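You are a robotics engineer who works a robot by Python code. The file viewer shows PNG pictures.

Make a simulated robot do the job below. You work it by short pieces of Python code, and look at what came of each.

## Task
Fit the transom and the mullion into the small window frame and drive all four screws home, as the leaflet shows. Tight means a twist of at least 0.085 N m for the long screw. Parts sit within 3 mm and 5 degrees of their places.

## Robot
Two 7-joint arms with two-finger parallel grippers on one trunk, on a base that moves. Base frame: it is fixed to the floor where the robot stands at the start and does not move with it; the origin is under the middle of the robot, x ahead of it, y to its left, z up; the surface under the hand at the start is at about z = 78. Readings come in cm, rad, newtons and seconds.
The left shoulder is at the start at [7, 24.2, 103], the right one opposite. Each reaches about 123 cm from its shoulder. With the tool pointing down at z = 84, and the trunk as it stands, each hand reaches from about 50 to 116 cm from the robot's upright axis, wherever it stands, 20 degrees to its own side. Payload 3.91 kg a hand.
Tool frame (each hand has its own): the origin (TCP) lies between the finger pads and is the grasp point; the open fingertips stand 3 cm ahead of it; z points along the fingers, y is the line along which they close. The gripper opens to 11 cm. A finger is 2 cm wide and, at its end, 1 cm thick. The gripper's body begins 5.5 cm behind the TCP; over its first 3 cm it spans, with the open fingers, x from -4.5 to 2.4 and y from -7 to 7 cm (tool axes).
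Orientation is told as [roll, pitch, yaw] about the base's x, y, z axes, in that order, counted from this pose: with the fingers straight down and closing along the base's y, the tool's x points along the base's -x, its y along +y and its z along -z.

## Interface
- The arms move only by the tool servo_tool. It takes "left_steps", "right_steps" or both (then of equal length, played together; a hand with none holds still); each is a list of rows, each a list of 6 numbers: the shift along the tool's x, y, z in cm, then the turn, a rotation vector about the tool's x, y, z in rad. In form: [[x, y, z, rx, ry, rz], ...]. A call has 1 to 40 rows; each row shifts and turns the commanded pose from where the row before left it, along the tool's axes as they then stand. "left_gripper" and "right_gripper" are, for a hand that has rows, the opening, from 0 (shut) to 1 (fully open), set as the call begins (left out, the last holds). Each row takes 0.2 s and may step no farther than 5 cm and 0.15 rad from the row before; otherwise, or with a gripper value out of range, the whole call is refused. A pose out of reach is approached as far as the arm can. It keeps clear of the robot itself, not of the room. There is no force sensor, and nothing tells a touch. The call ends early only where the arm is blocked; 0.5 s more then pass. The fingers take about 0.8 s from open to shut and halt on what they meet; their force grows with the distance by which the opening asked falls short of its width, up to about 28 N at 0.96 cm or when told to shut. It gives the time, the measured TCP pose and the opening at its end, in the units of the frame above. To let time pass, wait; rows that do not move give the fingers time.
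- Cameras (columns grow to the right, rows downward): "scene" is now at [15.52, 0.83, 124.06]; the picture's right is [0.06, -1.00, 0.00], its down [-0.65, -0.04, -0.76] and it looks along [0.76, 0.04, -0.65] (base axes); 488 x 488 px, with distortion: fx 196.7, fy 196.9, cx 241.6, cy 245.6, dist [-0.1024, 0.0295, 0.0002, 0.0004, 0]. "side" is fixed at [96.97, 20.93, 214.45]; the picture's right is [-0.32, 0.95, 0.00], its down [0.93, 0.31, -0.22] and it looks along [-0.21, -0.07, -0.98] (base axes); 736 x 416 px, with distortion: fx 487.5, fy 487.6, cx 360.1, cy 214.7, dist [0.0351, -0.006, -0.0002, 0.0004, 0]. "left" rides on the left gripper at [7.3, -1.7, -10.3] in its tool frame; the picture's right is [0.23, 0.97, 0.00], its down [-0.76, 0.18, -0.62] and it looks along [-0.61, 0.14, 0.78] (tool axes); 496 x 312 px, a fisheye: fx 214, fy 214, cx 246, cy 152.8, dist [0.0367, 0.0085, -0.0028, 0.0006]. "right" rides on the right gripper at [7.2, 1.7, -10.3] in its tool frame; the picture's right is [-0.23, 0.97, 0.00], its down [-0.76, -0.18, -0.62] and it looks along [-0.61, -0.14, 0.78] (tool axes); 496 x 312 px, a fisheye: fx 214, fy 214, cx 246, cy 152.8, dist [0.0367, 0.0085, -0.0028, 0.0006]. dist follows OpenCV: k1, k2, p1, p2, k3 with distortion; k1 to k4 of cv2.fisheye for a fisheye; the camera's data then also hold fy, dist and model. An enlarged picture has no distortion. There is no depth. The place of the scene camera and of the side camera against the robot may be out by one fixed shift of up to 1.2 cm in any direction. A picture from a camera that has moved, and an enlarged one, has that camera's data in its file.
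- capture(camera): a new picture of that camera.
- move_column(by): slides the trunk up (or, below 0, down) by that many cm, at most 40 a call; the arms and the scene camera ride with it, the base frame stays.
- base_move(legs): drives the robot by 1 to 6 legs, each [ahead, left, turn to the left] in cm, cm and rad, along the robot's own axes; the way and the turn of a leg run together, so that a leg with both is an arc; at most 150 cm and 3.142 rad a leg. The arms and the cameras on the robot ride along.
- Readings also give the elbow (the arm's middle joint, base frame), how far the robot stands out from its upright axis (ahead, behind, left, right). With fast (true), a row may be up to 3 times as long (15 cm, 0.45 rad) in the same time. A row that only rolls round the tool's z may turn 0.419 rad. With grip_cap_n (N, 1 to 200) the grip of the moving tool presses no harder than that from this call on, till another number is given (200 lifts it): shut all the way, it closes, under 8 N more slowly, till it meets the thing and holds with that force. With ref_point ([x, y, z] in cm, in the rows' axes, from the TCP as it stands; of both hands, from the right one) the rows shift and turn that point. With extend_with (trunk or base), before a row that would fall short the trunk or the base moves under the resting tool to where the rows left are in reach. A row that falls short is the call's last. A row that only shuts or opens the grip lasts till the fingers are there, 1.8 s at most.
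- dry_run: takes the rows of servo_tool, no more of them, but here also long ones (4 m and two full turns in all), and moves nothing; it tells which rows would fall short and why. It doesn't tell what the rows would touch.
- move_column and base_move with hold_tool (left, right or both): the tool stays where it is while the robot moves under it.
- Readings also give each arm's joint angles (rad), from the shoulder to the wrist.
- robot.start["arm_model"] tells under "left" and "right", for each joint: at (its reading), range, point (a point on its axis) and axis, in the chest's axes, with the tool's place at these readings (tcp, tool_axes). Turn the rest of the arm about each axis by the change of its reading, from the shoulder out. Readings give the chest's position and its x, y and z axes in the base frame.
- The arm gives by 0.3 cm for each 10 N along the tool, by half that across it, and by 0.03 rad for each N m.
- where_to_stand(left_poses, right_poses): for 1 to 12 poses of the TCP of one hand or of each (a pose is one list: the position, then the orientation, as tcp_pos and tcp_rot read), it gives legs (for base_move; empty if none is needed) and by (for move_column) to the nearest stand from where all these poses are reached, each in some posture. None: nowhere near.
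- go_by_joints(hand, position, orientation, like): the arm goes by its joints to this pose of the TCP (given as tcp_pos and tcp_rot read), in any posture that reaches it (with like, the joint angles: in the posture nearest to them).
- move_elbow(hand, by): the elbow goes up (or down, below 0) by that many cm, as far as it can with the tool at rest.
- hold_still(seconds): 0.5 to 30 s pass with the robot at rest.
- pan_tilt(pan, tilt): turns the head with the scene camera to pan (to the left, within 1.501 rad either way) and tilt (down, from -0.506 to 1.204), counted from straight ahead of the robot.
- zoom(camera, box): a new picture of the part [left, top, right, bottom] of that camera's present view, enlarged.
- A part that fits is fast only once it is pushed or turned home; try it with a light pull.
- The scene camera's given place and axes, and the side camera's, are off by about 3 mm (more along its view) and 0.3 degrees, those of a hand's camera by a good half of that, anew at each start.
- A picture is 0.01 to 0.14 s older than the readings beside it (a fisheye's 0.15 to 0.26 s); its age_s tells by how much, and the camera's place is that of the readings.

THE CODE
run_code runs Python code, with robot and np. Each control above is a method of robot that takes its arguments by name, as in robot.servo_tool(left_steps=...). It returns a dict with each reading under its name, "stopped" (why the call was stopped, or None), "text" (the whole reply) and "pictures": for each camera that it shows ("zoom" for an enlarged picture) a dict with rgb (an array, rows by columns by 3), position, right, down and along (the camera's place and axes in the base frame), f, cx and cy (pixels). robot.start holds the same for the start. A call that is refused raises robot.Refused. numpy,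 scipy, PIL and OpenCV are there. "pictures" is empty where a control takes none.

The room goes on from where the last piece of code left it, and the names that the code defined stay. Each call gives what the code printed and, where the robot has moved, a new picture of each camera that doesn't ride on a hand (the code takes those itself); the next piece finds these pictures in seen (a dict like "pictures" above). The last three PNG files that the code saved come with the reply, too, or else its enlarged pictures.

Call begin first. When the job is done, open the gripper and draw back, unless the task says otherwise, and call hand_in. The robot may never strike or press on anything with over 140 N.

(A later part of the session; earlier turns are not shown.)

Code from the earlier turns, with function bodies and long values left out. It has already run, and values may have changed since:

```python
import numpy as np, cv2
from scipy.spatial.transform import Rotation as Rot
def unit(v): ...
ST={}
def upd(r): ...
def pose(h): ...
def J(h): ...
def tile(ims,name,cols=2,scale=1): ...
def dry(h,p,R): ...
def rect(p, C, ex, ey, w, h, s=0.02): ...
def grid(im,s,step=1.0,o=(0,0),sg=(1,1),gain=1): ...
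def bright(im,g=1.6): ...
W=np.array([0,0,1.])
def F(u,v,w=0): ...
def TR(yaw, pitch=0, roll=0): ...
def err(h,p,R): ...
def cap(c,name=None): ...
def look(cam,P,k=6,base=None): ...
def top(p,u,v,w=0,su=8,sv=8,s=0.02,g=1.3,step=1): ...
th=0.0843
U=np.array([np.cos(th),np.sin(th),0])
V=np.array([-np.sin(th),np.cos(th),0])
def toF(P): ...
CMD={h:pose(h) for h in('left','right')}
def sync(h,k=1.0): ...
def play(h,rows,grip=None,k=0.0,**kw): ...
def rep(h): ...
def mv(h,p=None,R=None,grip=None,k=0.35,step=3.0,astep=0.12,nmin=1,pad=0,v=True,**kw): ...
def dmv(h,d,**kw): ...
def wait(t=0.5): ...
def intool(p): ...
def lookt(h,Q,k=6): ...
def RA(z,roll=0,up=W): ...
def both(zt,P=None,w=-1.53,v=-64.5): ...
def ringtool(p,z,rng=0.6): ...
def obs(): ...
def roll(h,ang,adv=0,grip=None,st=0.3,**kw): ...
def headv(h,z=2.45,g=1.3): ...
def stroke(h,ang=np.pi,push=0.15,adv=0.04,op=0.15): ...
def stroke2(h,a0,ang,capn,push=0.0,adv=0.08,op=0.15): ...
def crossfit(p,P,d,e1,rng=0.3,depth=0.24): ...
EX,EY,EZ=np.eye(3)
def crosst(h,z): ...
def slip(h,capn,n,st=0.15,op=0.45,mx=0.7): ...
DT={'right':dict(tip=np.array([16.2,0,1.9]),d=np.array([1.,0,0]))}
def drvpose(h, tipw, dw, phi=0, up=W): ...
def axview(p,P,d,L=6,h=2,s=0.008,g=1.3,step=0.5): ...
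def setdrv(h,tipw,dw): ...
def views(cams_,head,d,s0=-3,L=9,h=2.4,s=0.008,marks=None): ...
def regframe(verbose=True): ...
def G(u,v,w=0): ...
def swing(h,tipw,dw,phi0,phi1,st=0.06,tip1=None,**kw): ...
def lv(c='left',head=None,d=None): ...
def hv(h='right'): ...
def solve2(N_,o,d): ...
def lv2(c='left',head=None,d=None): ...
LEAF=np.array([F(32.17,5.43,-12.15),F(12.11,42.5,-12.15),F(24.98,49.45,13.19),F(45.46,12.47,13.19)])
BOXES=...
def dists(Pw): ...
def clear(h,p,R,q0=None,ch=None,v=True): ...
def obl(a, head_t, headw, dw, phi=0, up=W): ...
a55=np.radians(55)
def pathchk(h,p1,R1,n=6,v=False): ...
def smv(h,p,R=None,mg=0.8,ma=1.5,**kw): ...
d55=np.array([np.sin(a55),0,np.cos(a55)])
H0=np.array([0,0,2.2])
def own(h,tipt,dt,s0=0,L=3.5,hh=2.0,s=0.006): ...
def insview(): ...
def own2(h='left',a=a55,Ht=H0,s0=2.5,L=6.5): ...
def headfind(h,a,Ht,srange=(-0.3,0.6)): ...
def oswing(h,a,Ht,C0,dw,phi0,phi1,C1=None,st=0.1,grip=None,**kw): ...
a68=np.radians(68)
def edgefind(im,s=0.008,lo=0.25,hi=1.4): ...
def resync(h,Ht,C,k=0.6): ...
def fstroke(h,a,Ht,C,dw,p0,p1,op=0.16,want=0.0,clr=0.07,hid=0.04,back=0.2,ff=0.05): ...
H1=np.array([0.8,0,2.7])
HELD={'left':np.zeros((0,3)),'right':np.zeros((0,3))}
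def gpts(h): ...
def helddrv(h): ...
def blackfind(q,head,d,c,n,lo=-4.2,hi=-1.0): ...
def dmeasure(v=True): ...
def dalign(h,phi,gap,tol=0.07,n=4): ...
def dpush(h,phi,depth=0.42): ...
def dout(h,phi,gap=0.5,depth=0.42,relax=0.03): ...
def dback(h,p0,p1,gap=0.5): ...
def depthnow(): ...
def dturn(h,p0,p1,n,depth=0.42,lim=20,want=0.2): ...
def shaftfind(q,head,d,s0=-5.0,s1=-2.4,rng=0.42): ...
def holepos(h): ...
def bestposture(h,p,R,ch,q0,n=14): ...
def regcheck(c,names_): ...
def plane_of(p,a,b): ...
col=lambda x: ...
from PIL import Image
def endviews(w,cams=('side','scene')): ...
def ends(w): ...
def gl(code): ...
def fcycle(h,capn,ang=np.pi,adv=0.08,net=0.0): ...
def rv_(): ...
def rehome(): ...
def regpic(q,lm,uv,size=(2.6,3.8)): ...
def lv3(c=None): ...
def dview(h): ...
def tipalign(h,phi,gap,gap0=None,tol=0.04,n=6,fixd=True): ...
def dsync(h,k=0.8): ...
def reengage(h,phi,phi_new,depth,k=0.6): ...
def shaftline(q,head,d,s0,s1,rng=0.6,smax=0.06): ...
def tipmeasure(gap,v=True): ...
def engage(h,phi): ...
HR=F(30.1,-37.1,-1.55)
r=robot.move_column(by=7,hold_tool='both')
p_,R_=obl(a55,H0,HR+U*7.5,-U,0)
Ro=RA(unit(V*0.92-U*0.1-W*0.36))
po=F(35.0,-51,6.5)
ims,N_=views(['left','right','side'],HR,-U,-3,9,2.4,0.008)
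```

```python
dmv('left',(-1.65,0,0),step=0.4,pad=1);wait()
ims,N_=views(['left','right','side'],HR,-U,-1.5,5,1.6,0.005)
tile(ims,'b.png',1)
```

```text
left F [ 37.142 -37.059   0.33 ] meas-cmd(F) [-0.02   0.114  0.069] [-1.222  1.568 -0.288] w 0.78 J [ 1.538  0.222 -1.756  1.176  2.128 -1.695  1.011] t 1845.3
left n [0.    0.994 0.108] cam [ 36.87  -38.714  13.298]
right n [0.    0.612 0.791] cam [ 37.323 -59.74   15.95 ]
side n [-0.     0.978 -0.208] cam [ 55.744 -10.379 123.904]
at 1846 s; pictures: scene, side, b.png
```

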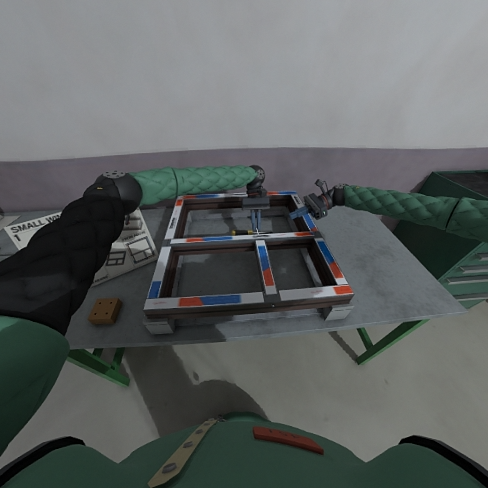

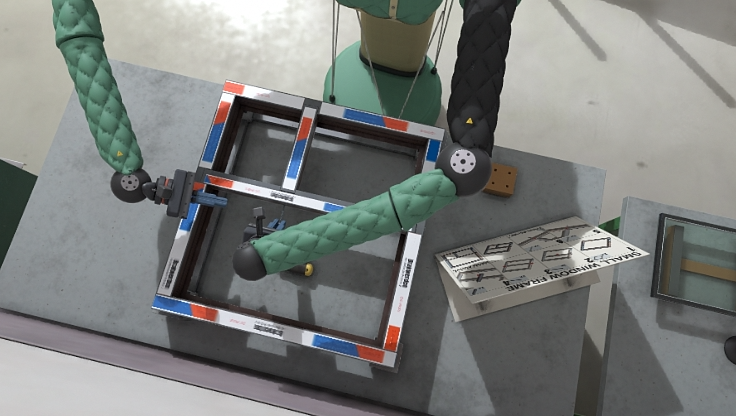

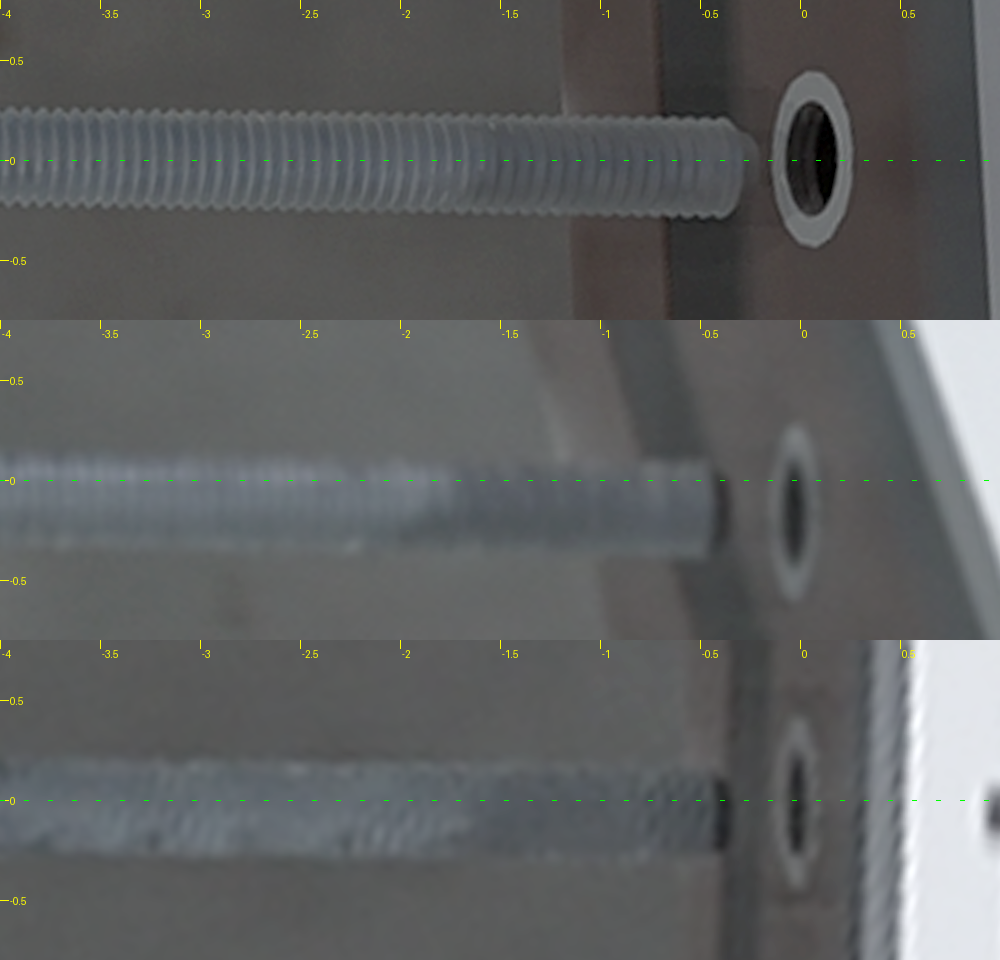

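```python
dmv('left',(-0.15,0.06,-0.06),pad=1);wait()
ims,N_=views(['left','right'],HR,-U,-1.0,3,1.6,0.005)
dmv('left',(-0.8,0,0),step=0.15,pad=1);wait()
ims+=views(['left','right'],HR,-U,-1.0,3,1.6,0.005)[0]
tile(ims,'b.png',2);Image.fromarray(own2()).save('c.png')
```

```text
left F [ 36.905 -37.009   0.31 ] meas-cmd(F) [-0.107  0.104  0.109] [-0.408 -0.435 -0.862] w 0.78 J [ 1.538  0.225 -1.754  1.185  2.128 -1.693  1.016] t 1846.3
left n [-0.     0.994  0.107] cam [ 36.701 -38.689  13.218]
right n [-0.     0.611  0.791] cam [ 37.343 -59.742  15.94 ]
left F [ 36.117 -37.073   0.46 ] meas-cmd(F) [-0.095  0.04   0.259] [-1.229 -0.432 -1.29 ] w 0.78 J [ 1.536  0.236 -1.752  1.211  2.126 -1.684  1.031] t 1848.4
left n [0.    0.994 0.106] cam [ 35.971 -38.668  13.189]
right n [0.    0.612 0.791] cam [ 37.333 -59.741  15.95 ]
at 1849 s; pictures: scene, side, b.png, c.png
```

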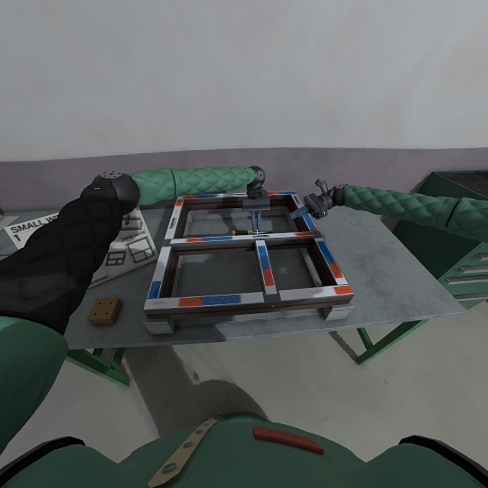

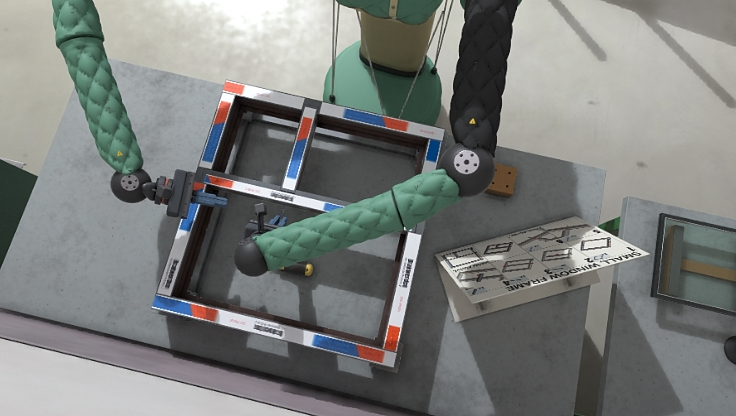

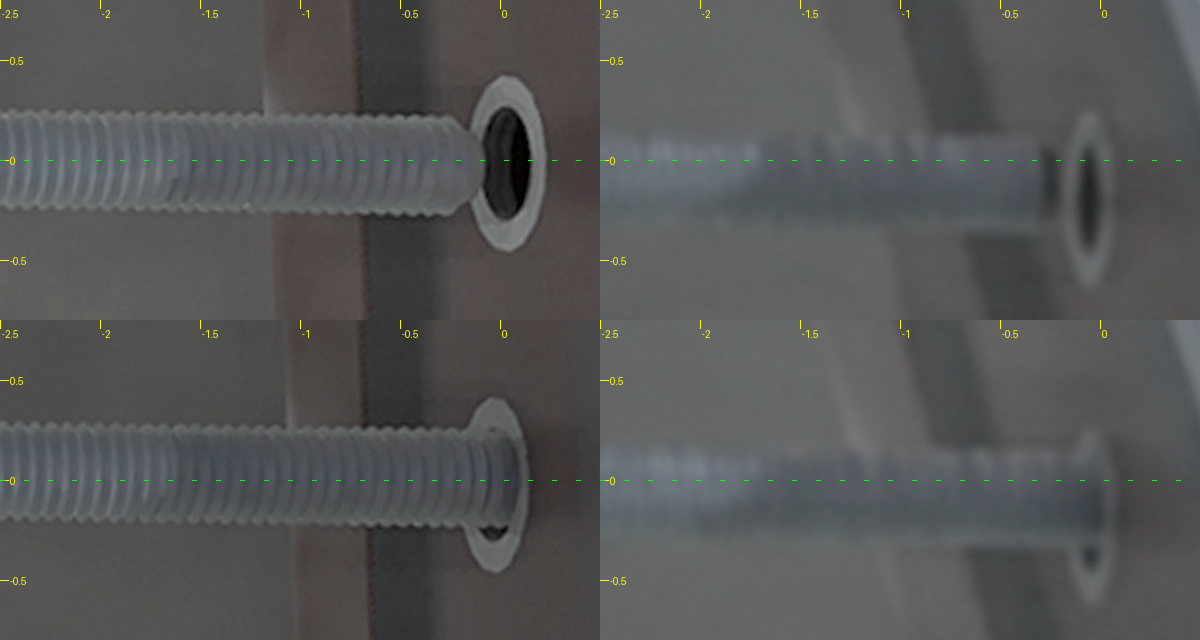

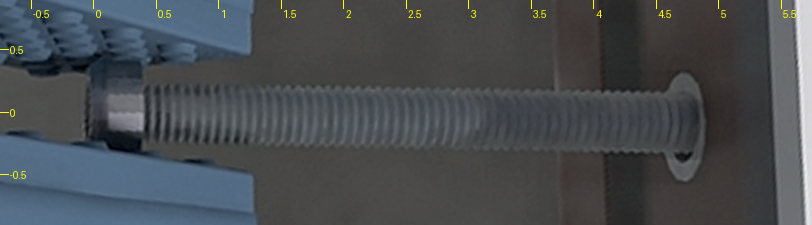

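```python
dmv('left',(-1.5,-0.04,-0.05),step=0.25,pad=1);wait();ims=[own2()]
dmv('left',(-1.55,0,0),step=0.25,pad=1);wait();ims.append(own2())
ims+=views(['right','side'],HR,-U,-1.0,6.5,1.8,0.008)[0]
tile(ims,'b.png',1)
```

```text
left F [ 34.598 -36.995   0.19 ] meas-cmd(F) [-0.114  0.158  0.039] [-1.229 -0.432 -1.29 ] w 0.78 J [ 1.534  0.251 -1.747  1.26   2.122 -1.669  1.061] t 1850.6
left F [ 33.092 -37.249   0.21 ] meas-cmd(F) [-0.07  -0.096  0.059] [-3.689 -0.422 -0.573] w 0.78 J [ 1.531  0.265 -1.744  1.307  2.119 -1.653  1.089] t 1852.8
right n [-0.     0.611  0.791] cam [ 37.333 -59.741  15.94 ]
side n [-0.     0.978 -0.208] cam [ 55.744 -10.379 123.904]
at 1853 s; pictures: scene, side, b.png
```

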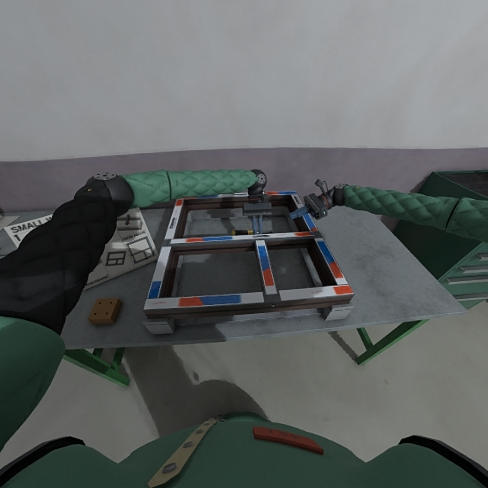

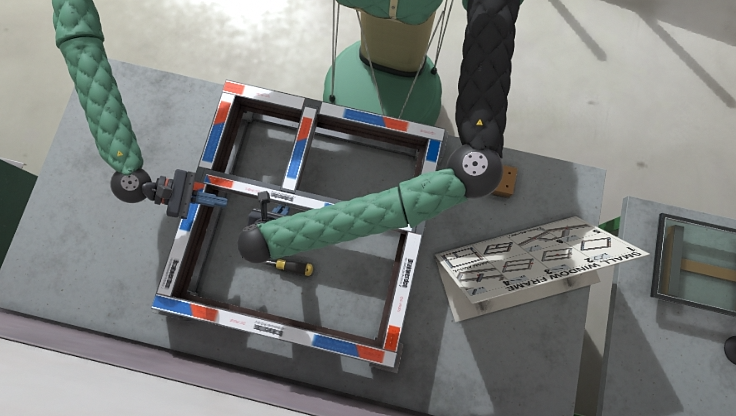

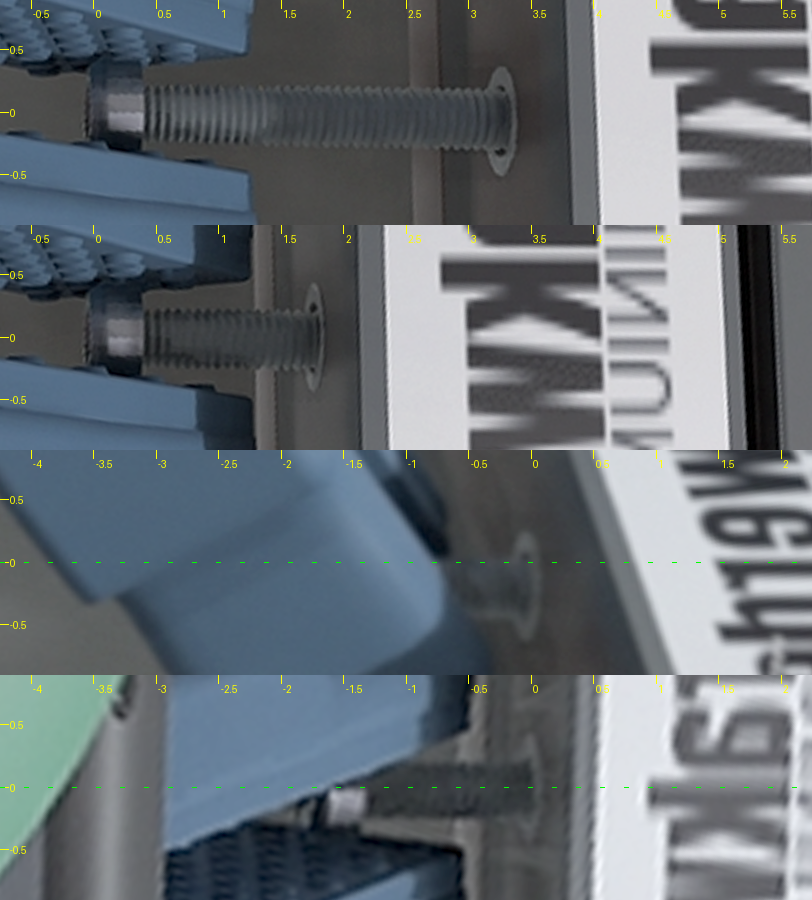

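```python
dmv('left',(-0.22,0,0),step=0.11,pad=1);wait()
play('left',[[0.]*6]*4,0.17);wait();HELD['left']=np.zeros((0,3))
sync('left',0.7);p_,R_=CMD['left'];C=p_+R_@H0;print(toF(C))
c,m,sc,n,im0=headfind('left',a55,H0);print(c,m,sc)
p_,R_=obl(a68,H1,C,-U,0);mv('left',p_,R_,k=0,step=0.3,astep=0.05,pad=1);wait()
C=resync('left',H1,C)
c,m,sc,n,im=headfind('left',a68,H1);print(c,m,sc,edgefind(im,hi=1.6))
ims=views(['right'],HR,-U,-1.0,2.6,1.8,0.008)[0]
tile([im0,im]+ims,'b.png',3)
```

```text
left F [ 33.013 -37.112   0.24 ] meas-cmd(F) [0.071 0.041 0.089] [ 0.42   2.563 -1.435] w 0.78 J [ 1.531  0.269 -1.742  1.314  2.119 -1.651  1.094] t 1854.0
[ 31.623 -37.151  -1.708]
-0.03199999999999975 0.1480000000000004 0.1200000000000001
left F [ 33.252 -37.012   0.55 ] meas-cmd(F) [-0.124  0.14   0.055] [ 1.856  5.026 -2.054] w 1.88 J [ 1.578  0.297 -1.773  1.422  1.958 -1.518  1.154] t 1857.5
-0.05599999999999977 0.18000000000000044 0.11335703656049642 (np.float64(1.476), np.float32(12.474337))
right n [-0.     0.612  0.791] cam [ 37.334 -59.731  15.94 ]
at 1858 s; pictures: scene, side, b.png
```

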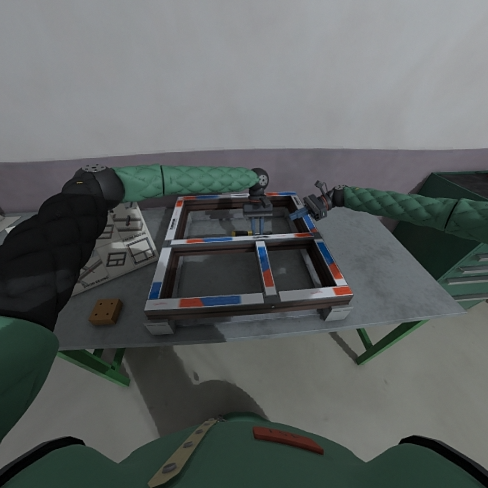

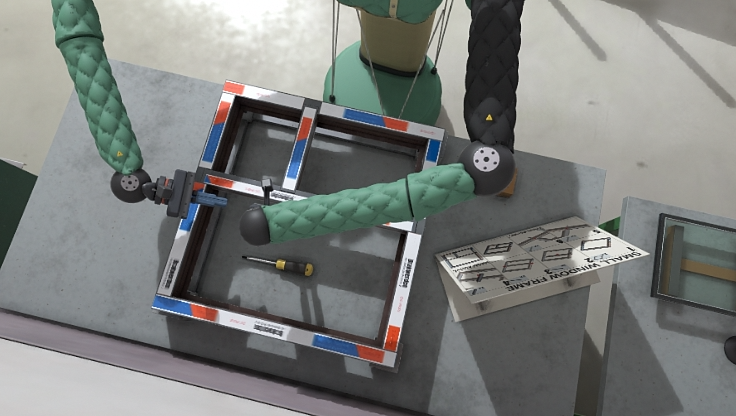

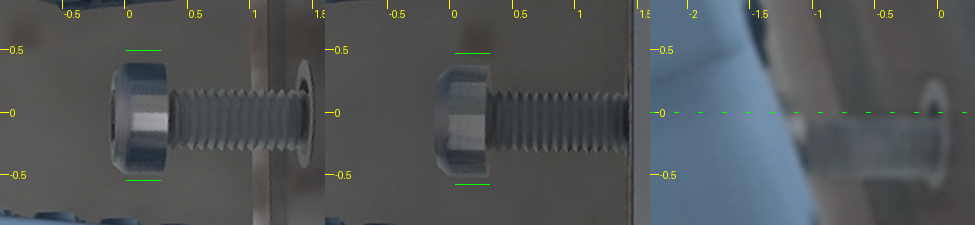

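```python
C=C+c*(CMD['left'][1]@n)*0.8-U*0.15
oswing('left',a68,H1,C,-U,0,0);wait()
play('left',[[0.]*6]*4,0);print(ST['left_grip_width'])
C=C+W*0.05
ims=[]
for k_ in range(3):
    C=C-U*0.21
    oswing('left',a68,H1,C,-U,0,0);wait()
    c,m,sc,n,im=headfind('left',a68,H1);e_,es=edgefind(im);print('c %.2f m %.2f sc %.2f edge %.2f gap %.2f'%(c,m,sc,e_,e_+0.04-m-0.16),err('left',*CMD['left'])[0]@U,ST['left_grip_width']);ims.append(im)
tile(ims,'b.png',3)
```

```text
0.79
c -0.02 m 0.15 sc 0.12 edge 1.32 gap 1.05 0.0014691164857541811 0.79
c -0.02 m 0.15 sc 0.12 edge 1.00 gap 0.74 0.059668306458070634 0.79
c 0.01 m 0.00 sc 0.12 edge 0.98 gap 0.86 -0.13952520306147023 0.79
at 1864 s; pictures: scene, side, b.png
```

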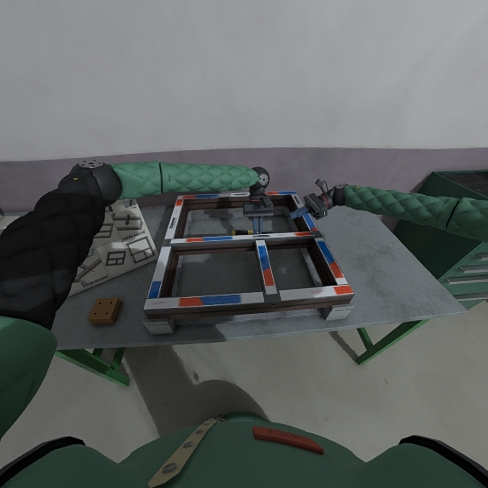

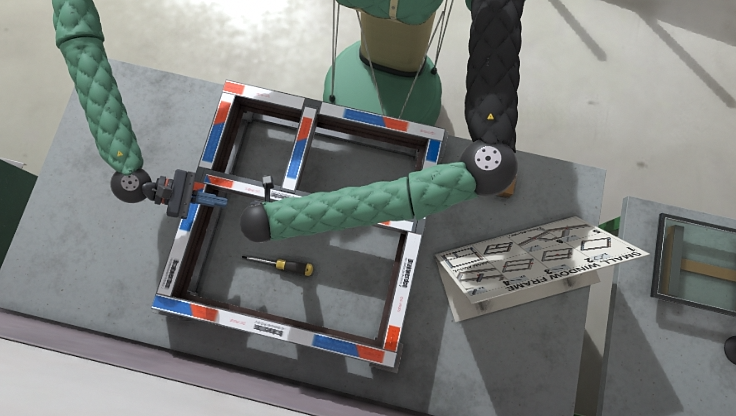

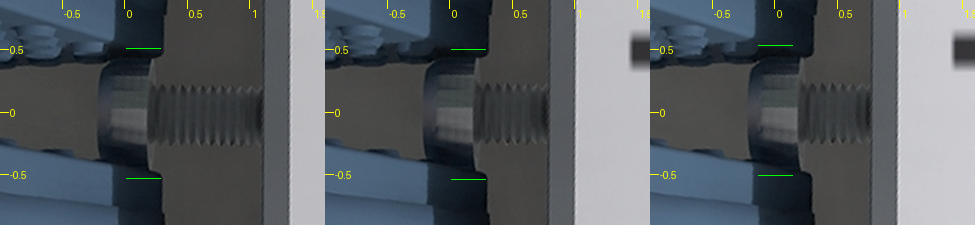

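```python
for ph in(-0.5,0.8): clear('left',*obl(a68,H1,C,-U,ph))
oswing('left',a68,H1,C,-U,0,0.8,C-U*0.0,st=0.08);wait();rep('left')
c,m,sc,n,im0=headfind('left',a68,H1);print(c,m,sc,edgefind(im0))
ims=[im0]
for k_ in range(3):
    C,im=fstroke('left',a68,H1,C,-U,-0.45,0.8,hid=-0.17);ims.append(im)
tile(ims,'b.png',4);print(ST['left_elbow'],J('left'))
```

```text
q [ 1.66   0.088 -1.972  1.259  1.977 -1.814  1.283] e0.00 hand transom 3.2 arm transom 13.0
q [ 1.29   0.534 -1.47   1.548  2.131 -1.105  0.702] e0.00 hand transom 2.4 arm transom 7.2
left F [ 32.637 -35.505   0.07 ] meas-cmd(F) [0.121 0.016 0.19 ] [ 1.296 -1.463  4.356] w 0.79 J [ 1.314  0.539 -1.487  1.573  2.131 -1.087  0.721] t 1866.3
0.032000000000000306 -0.26799999999999996 0.12000000000000002 (np.float64(0.956), np.float32(24.211826))
k 1 c 0.01 m 0.04 sc 0.12 edge 0.97 gap 0.61 w 0.78 [ 30.94  -37.146  -1.526]
k 2 c -0.03 m 0.07 sc 0.12 edge 0.95 gap 0.55 w 0.79 [ 30.819 -37.2    -1.501]
k 2 c 0.01 m 0.05 sc 0.12 edge 0.92 gap 0.53 w 0.80 [ 30.857 -37.152  -1.58 ]
[51.76, 47.87, 107.73] [ 1.29   0.536 -1.475  1.564  2.117 -1.094  0.712]
at 1897 s; pictures: scene, side, b.png
```

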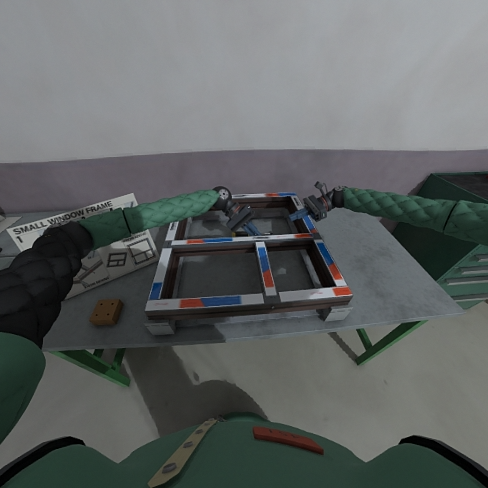

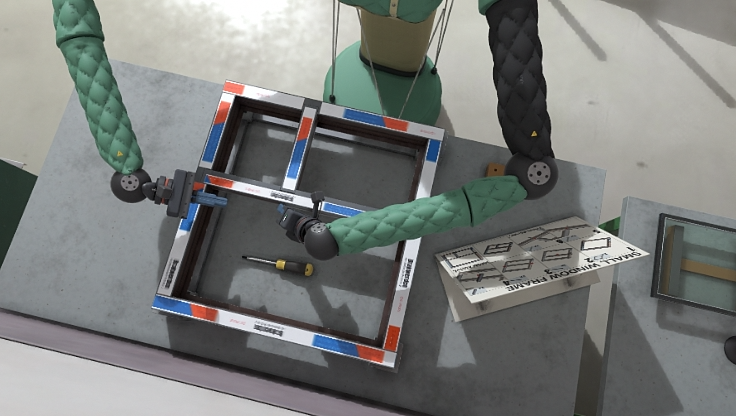

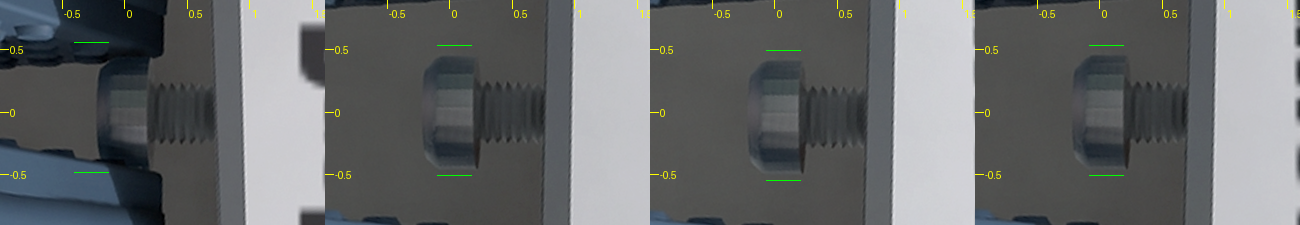

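```python
def floop(N,p0=-0.45,p1=0.8):
    global C
    ims=[]
    for k_ in range(N):
        C,im=fstroke('left',a68,H1,C,-U,p0,p1,hid=-0.17);ims.append(im)
        q,e_,g_,a_=clear('left',*CMD['left'],v=False)
        if a_<4.5 or ST['left_grip_width']<0.5 or abs(toF(C)[2]+1.55)>0.35: print('check',g_,a_,ST['left_elbow']);break
    print('arm',round(a_,1),ST['left_elbow'])
    return ims
ims=floop(8);tile(ims,'b.png',4)
```

```text
k 2 c 0.02 m -0.01 sc 0.12 edge 0.81 gap 0.49 w 0.79 [ 30.796 -37.069  -1.632]
k 2 c -0.02 m 0.00 sc 0.12 edge 0.80 gap 0.47 w 0.79 [ 30.709 -37.068  -1.634]
k 2 c 0.05 m 0.05 sc 0.12 edge 0.82 gap 0.44 w 0.81 [ 30.766 -36.939  -1.696]
k 2 c -0.01 m 0.04 sc 0.12 edge 0.76 gap 0.40 w 0.76 [ 30.719 -36.911  -1.758]
k 2 c 0.02 m -0.01 sc 0.12 edge 0.68 gap 0.37 w 0.73 [ 30.705 -36.843  -1.788]
k 2 c 0.03 m -0.01 sc 0.12 edge 0.67 gap 0.35 w 0.74 [ 30.633 -36.741  -1.789]
k 1 c 0.00 m 0.04 sc 0.12 edge 0.70 gap 0.33 w 0.76 [ 30.672 -36.741  -1.912]
check 2.25982139276654 6.986659231867864 [51.55, 48.33, 106.68]
arm 7.0 [51.55, 48.33, 106.68]
at 1973 s; pictures: scene, side, b.png
```

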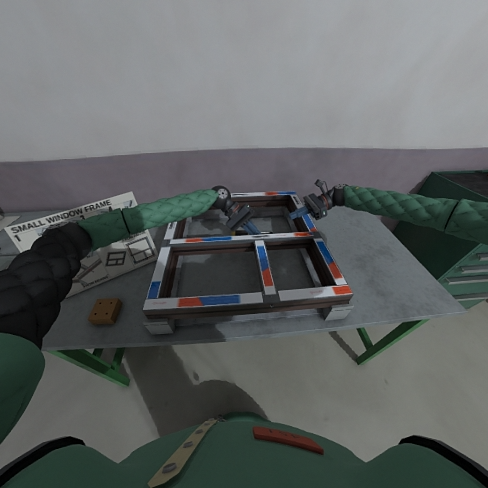

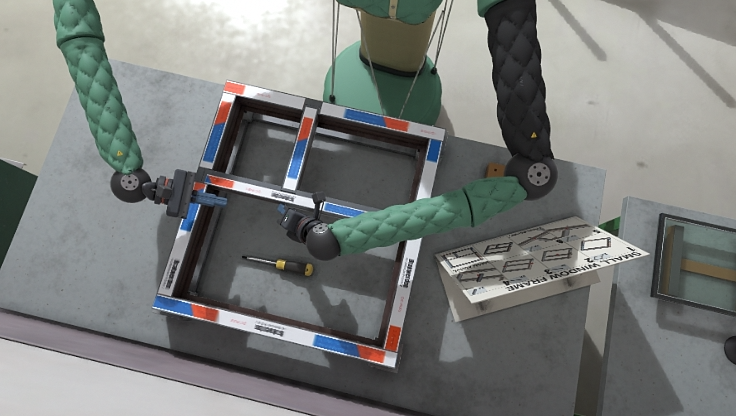

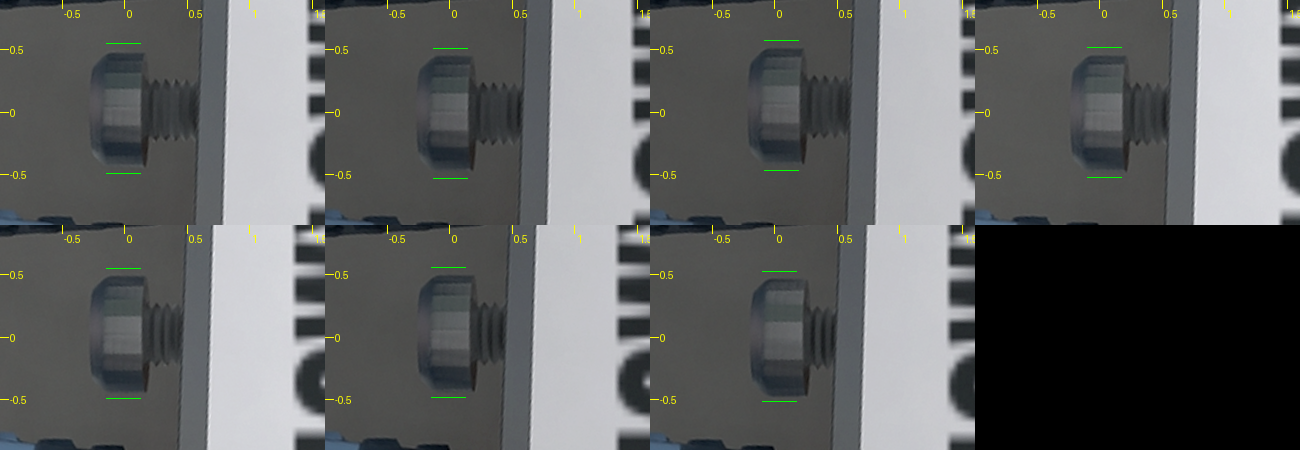

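```python
def floop(N,p0=-0.45,p1=0.8):
    global C
    ims=[]
    for k_ in range(N):
        play('left',[[0.]*6]*3,0.16);wait();C=resync('left',H1,C)
        f_=toF(C);C=F(f_[0],0.25*f_[1]+0.75*-37.13,0.25*f_[2]+0.75*-1.58)
        C,im=fstroke('left',a68,H1,C,-U,p0,p1,hid=-0.17);ims.append(im)
        q,e_,g_,a_=clear('left',*CMD['left'],v=False)
        if a_<4.5 or ST['left_grip_width']<0.5 or abs(toF(C)[2]+1.55)>0.35: print('check',g_,a_,ST['left_elbow']);break
    print('arm',round(a_,1),ST['left_elbow'])
    return ims
ims=floop(8);tile(ims,'b.png',4)
```

```text
k 2 c 0.06 m 0.02 sc 0.12 edge 0.54 gap 0.19 w 0.82 [ 30.597 -36.9    -1.633]
k 2 c 0.01 m 0.04 sc 0.12 edge 1.21 gap 0.85 w 0.78 [ 30.484 -36.927  -1.508]
k 2 c 0.00 m 0.08 sc 0.12 edge 0.58 gap 0.17 w 0.81 [ 30.525 -36.949  -1.512]
k 2 c -0.03 m -0.01 sc 0.12 edge 1.08 gap 0.77 w 0.77 [ 30.426 -37.045  -1.55 ]
k 1 c 0.02 m 0.13 sc 0.12 edge 0.56 gap 0.10 w 0.76 [ 30.541 -37.057  -1.506]
k 2 c 0.03 m 0.10 sc 0.12 edge 1.15 gap 0.72 w 0.80 [ 30.43  -37.065  -1.51 ]
k 2 c 0.02 m 0.04 sc 0.12 edge 1.07 gap 0.70 w 0.76 [ 30.338 -36.972  -1.521]
k 2 c 0.04 m 0.21 sc 0.12 edge 0.57 gap 0.03 w 0.77 [ 30.513 -36.952  -1.619]
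arm 7.5 [51.39, 48.12, 108.13]
at 2069 s; pictures: scene, side, b.png
```

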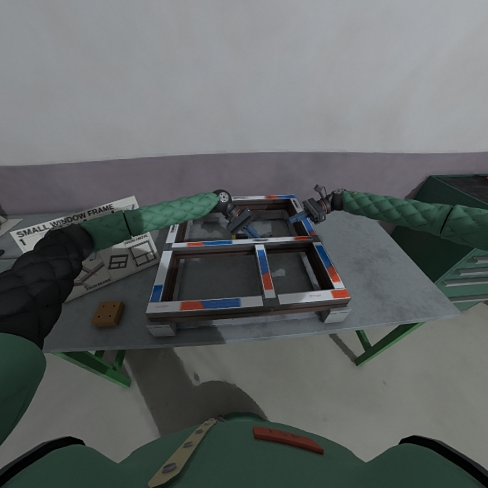

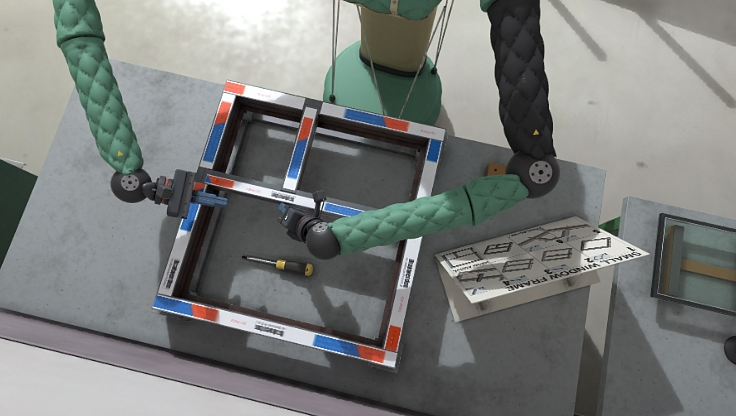

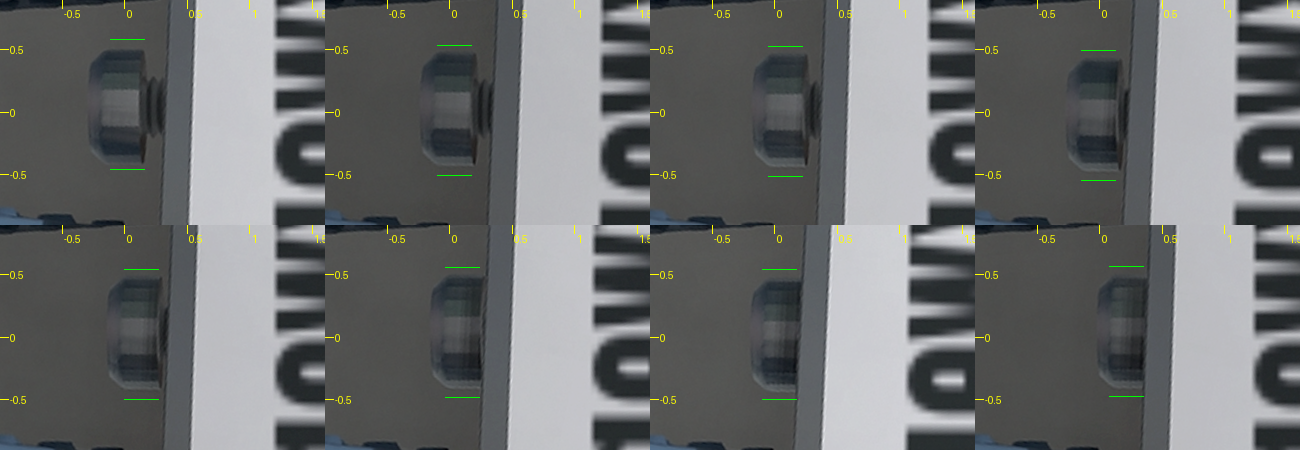

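```python
edgefind.__defaults__=(0.008,0.25,0.85)
play('left',[[0.]*6]*3,0.16);wait();C=resync('left',H1,C)
f_=toF(C);C=F(f_[0],-37.13,-1.58)
oswing('left',a68,H1,C+U*2.0,-U,0.8,0.3,C+U*2.5);wait()
ims,N_=views(['left','right','side'],HR,-U,-0.3,2.2,1.4,0.005)
tile(ims,'b.png',3);regframe()
```

```text
left n [-0.     0.983 -0.183] cam [ 31.731 -34.398  12.941]
right n [-0.     0.612  0.791] cam [ 37.35  -59.783  16.   ]
side n [-0.     0.978 -0.208] cam [ 55.744 -10.379 123.904]
frame shift [ 0.074  0.102 -0.   ] 10 0.03118915220375769
at 2073 s; pictures: scene, side, b.png
```

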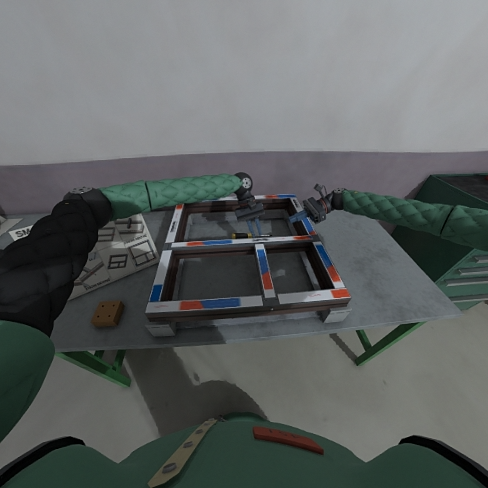

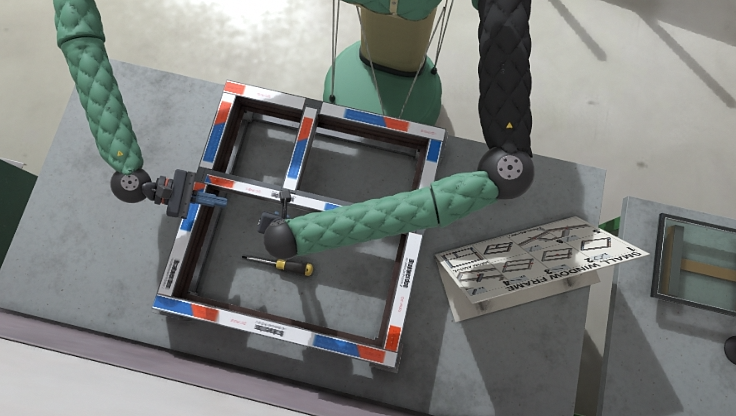

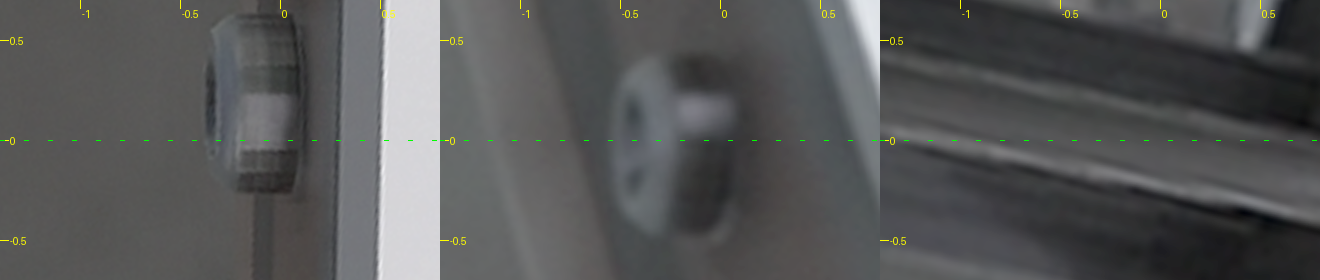

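```python
HR=F(30.08,-36.92,-1.56)
def floop(N,p0=-0.45,p1=0.8):
    global C
    ims=[]
    for k_ in range(N):
        play('left',[[0.]*6]*3,0.16);wait();C=resync('left',H1,C)
        f_=toF(C);C=F(f_[0],0.25*f_[1]+0.75*-36.94,0.25*f_[2]+0.75*-1.58)
        C,im=fstroke('left',a68,H1,C,-U,p0,p1,hid=-0.15,ff=0.02);ims.append(im)
        q,e_,g_,a_=clear('left',*CMD['left'],v=False)
        if a_<4.5 or abs(toF(C)[2]+1.55)>0.35: print('check',g_,a_,ST['left_elbow']);break
    print('arm',round(a_,1),ST['left_elbow'])
    return ims
C=F(30.75,-36.94,-1.58)
oswing('left',a68,H1,C+U*2.3,-U,0.3,0.8,C+U*1.0);oswing('left',a68,H1,C,-U,0.8,0.8)
ims=floop(5);tile(ims,'b.png',5)
```

```text
k 1 c 0.00 m 0.60 sc 0.04 edge 0.83 gap -0.08 w 0.00 [ 31.044 -37.015  -1.506]
k 2 c 0.00 m -0.20 sc 0.01 edge 0.38 gap 0.27 w 0.00 [ 31.743 -36.918  -1.537]
k 1 c 0.00 m -0.30 sc 0.01 edge 0.48 gap 0.47 w 0.01 [ 31.812 -36.952  -1.595]
k 1 c 0.00 m -0.22 sc 0.01 edge 0.62 gap 0.53 w 0.00 [ 32.118 -37.008  -1.53 ]
k 1 c 0.00 m -0.24 sc 0.01 edge 0.68 gap 0.60 w 0.00 [ 32.296 -36.921  -1.558]
arm 7.5 [51.89, 47.82, 107.41]
at 2131 s; pictures: scene, side, b.png
```

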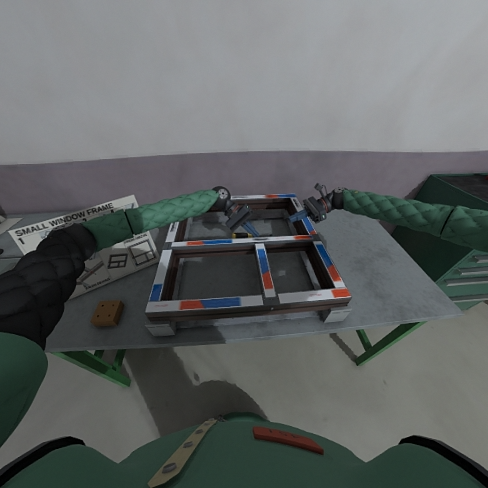

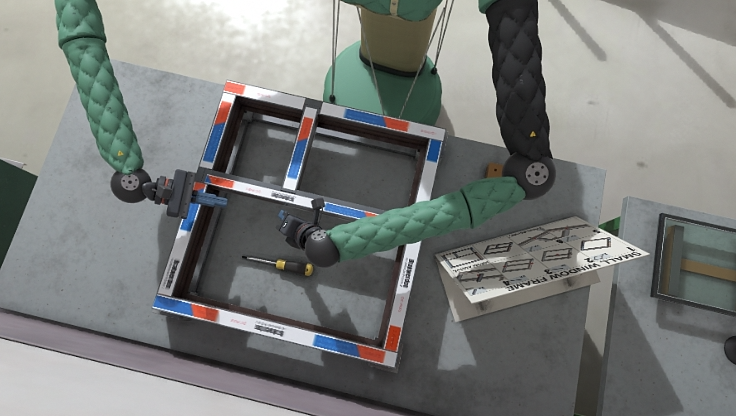

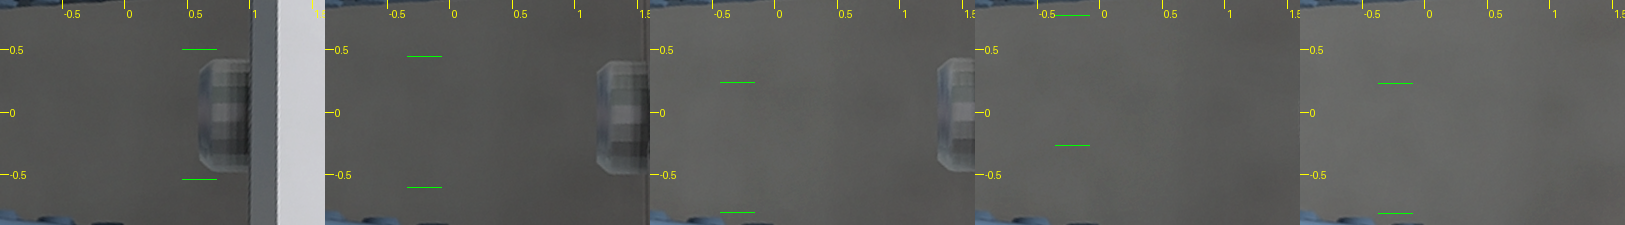

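```python
def floop(N,p0=-0.45,p1=0.8,u0=30.42):
    global C
    ims=[]
    for k_ in range(N):
        play('left',[[0.]*6]*3,0.16);wait();C=resync('left',H1,C)
        f_=toF(C);C=F(0.3*f_[0]+0.7*u0 if k_ else u0,0.25*f_[1]+0.75*-36.94,0.25*f_[2]+0.75*-1.58)
        C,im=fstroke('left',a68,H1,C,-U,p0,p1,hid=-0.15,ff=0.03,back=0.1);ims.append(im)
        q,e_,g_,a_=clear('left',*CMD['left'],v=False)
        if a_<4.5 or abs(toF(C)[2]+1.55)>0.35 or ST['left_grip_width']<0.5: print('check',g_,a_,ST['left_elbow']);break
    print('arm',round(a_,1),ST['left_elbow'])
    return ims
play('left',[[0.]*6]*3,0.16);wait();C=resync('left',H1,C)
C=F(30.9,-36.94,-1.58);oswing('left',a68,H1,C,-U,0.8,0.8)
ims=floop(5);tile(ims,'b.png',5)
```

```text
k 2 c 0.02 m 0.15 sc 0.11 edge 0.47 gap 0.01 w 0.73 [ 30.491 -37.022  -1.597]
k 2 c -0.01 m 0.15 sc 0.10 edge 0.49 gap 0.03 w 0.78 [ 30.492 -36.9    -1.634]
k 1 c -0.01 m 0.18 sc 0.10 edge 0.52 gap 0.03 w 0.77 [ 30.564 -36.893  -1.61 ]
k 1 c 0.02 m 0.21 sc 0.09 edge 0.53 gap 0.01 w 0.75 [ 30.422 -36.917  -1.648]
k 1 c -0.02 m 0.21 sc 0.10 edge 0.53 gap 0.01 w 0.79 [ 30.482 -36.969  -1.559]
arm 7.2 [50.9, 48.14, 106.9]
at 2192 s; pictures: scene, side, b.png
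```

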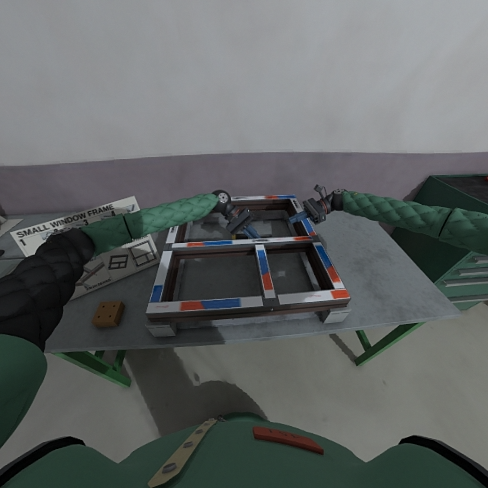

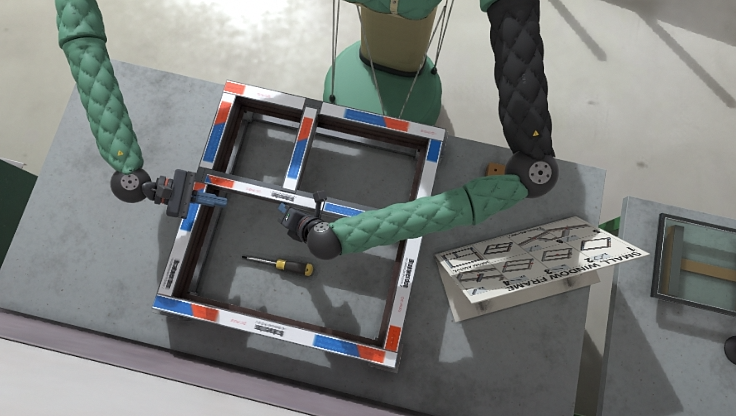

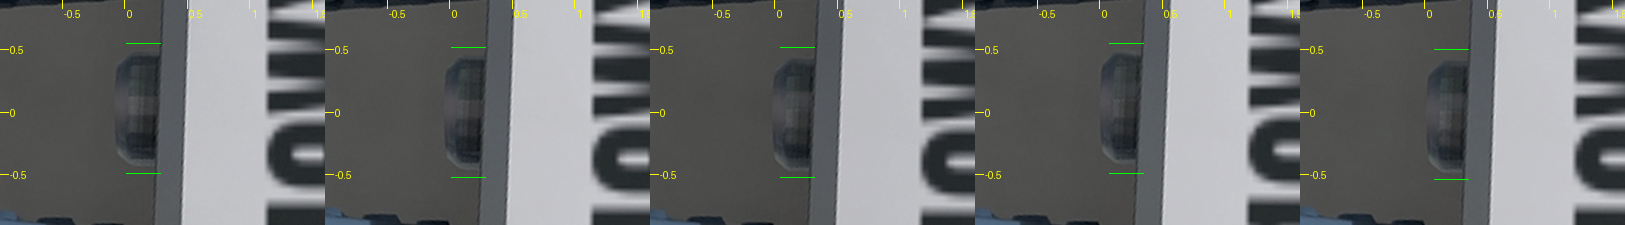

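```python
play('left',[[0.]*6]*3,0.16);wait();C=resync('left',H1,C)
oswing('left',a68,H1,C+U*1.0,-U,0.8,0.8);oswing('left',a68,H1,C+U*2,-U,0.8,0.6,C+U*3+W*8)
smv('left',F(30,-14,16),CMD['left'][1],grip=0)
Rlo=RA(unit(-V*0.93-U*0.1-W*0.33));plo=F(34.5,-21.5,5.0)
pathchk('left',F(32,-14,14),Rlo,v=True);print(dry('left',F(32,-14,14),Rlo))
smv('right',F(33,-58,18),Ro)
DT['right']=dict(tip=np.array([-15.75,0,3.2]),d=unit(np.array([-1,0,0.073])))
helddrv('right');q=J('right')
q,*_=clear('right',F(45,-32,10),TR(th-np.pi/2),q)
for ph in(0,-0.5,-1.0,0,0.4,0.7):
    q,*_=clear('right',*drvpose('right',HR+U*0.4,-U,ph),q)
HELD['right']=np.zeros((0,3))
```

```text
path: ik 0.00 hand 11.3 arm 16.8
left F [ 30.056 -13.911  16.09 ] meas-cmd(F) [0.056 0.089 0.09 ] [ 3.311  3.011 -1.844] w 0.03 J [ 1.487  0.864 -1.398  1.77   2.187 -1.436  0.848] t 2197.8
q [ 1.456  0.872 -1.405  1.73   2.283 -1.382  0.997] e0.00 hand left 13.5 arm leaf 15.7
q [ 1.434  0.893 -1.411  1.724  2.37  -1.305  1.161] e0.00 hand left 12.3 arm leaf 13.8
q [ 1.414  0.918 -1.42   1.732  2.447 -1.209  1.325] e0.00 hand left 11.6 arm leaf 12.2
q [ 1.398  0.946 -1.433  1.751  2.513 -1.095  1.49 ] e0.00 hand transom 11.2 arm leaf 11.1
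q [ 1.388  0.976 -1.453  1.782  2.567 -0.966  1.66 ] e0.00 hand transom 11.2 arm leaf 10.5
q [ 1.39   1.006 -1.485  1.82   2.606 -0.824  1.838] e0.00 hand transom 11.6 arm leaf 10.6
path: ik 0.00 hand 11.2 arm 10.5
every row is in reach
path: ik 0.00 hand 5.5 arm 11.8
right F [ 32.972 -58.023  18.01 ] meas-cmd(F) [-0.028 -0.023  0.01 ] [-2.542 -2.475 -3.363] w 0.0 J [ 1.597  1.03  -1.648  1.6   -0.372  1.192 -1.487] t 2199.2
q [ 1.867  0.299 -2.033  1.346 -1.2    1.29  -0.722] e0.00 hand back 15.1 arm wall 24.8
q [ 1.857  0.253 -2.269  1.265 -1.018  1.157  0.689] e0.00 hand transom 5.5 arm back 17.4
q [ 1.705  0.457 -2.03   1.284 -0.821  1.02   0.435] e0.00 hand transom 5.5 arm right 14.5
q [ 1.46   0.569 -1.738  1.237 -0.541  1.01   0.111] e0.00 hand back 2.7 arm right 4.9
q [ 1.783  0.304 -2.122  1.265 -1.156  1.24   0.736] e0.00 hand transom 5.5 arm back 17.4
q [ 1.827  0.133 -2.266  1.203 -1.277  1.432  0.854] e0.00 hand transom 5.5 arm back 16.0
q [ 1.825  0.002 -2.379  1.133 -1.343  1.587  0.897] e0.00 hand transom 5.5 arm back 13.4
at 2199 s; pictures: scene, side
```

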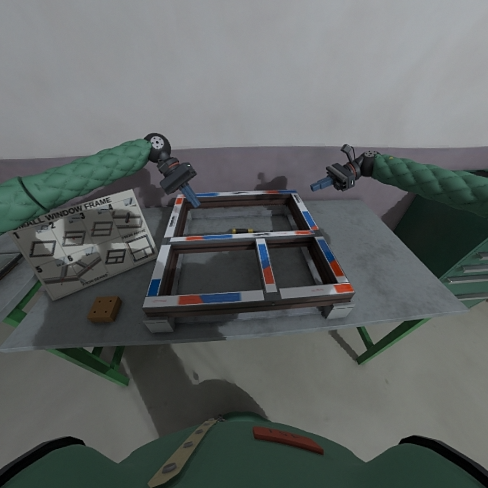

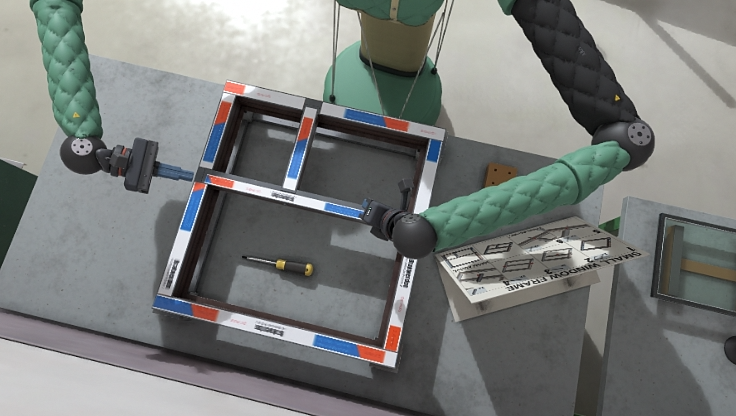

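```python
print(LEAF)
smv('left',F(15,-6,22),Rlo)
BOXES.pop('driver',None)
q=look('side',F(45,-37,-11.2),4);Image.fromarray(top(q,45,-37,-11.15,su=8,sv=24,s=0.02)).save('d.png')
Ag=F(44.95,-31.3,-11.2);Tp=F(45.46,-47.2,-12.35)
dh=unit((Tp-Ag)*np.array([1,1,0]));Rp=TR(th-np.pi/2+0.033)
Rt=Rot.from_rotvec(dh*np.radians(-18)).as_matrix()@Rp
smv('right',Ag+W*25,Rp,grip=0.38,grip_cap_n=10)
smv('right',Ag-Rt[:,2]*7,Rt,step=2,pad=1,k=0.5)
smv('right',Ag-Rt[:,2]*3.6,Rt,step=0.7,pad=1,k=0.5);wait()
q=lookt('right',[2,0,3.6],2.2)
ims=[grid(rect(intool(q),[1.5,0,3.6],EY,-EX,8,11,0.02),0.02,1,(0,1.5),(1,-1),1.3)];tile(ims,'b.png',1)
```

```text
[[ 72.088  35.12   78.87 ]
 [ 48.978  70.369  78.87 ]
 [ 61.217  78.378 104.21 ]
 [ 84.738  43.254 104.21 ]]
path: ik 0.00 hand 14.8 arm 17.6
left F [15.08  -5.991 21.95 ] meas-cmd(F) [ 0.08   0.009 -0.05 ] [-0.553 -1.612  1.734] w 0.03 J [ 1.433  1.354 -1.414  2.22   2.613 -0.812  1.96 ] t 2202.7
path: ik 0.00 hand 16.5 arm 23.1
right F [ 45.04  -31.244  13.83 ] meas-cmd(F) [0.09  0.056 0.03 ] [-0.101  2.998  1.496] w 4.15 J [ 1.969  0.286 -2.1    1.372 -1.1    1.271 -0.771] t 2206.0
path: ik 0.00 hand 3.6 arm 9.7
right F [ 47.198 -31.115  -4.44 ] meas-cmd(F) [0.086 0.116 0.103] [-4.088 -6.294 -1.446] w 4.15 J [ 1.693  0.152 -2.147  1.042 -0.976  1.41  -0.965] t 2209.3
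path: ik 0.00 hand 3.6 arm 7.5
right F [ 45.993 -31.244  -7.82 ] meas-cmd(F) [-0.069  0.02  -0.044] [ 4.84  -4.008 -2.469] w 4.15 J [ 1.662  0.162 -2.15   1.066 -0.995  1.37  -0.955] t 2210.7
at 2211 s; pictures: scene, side, d.png, b.png
```

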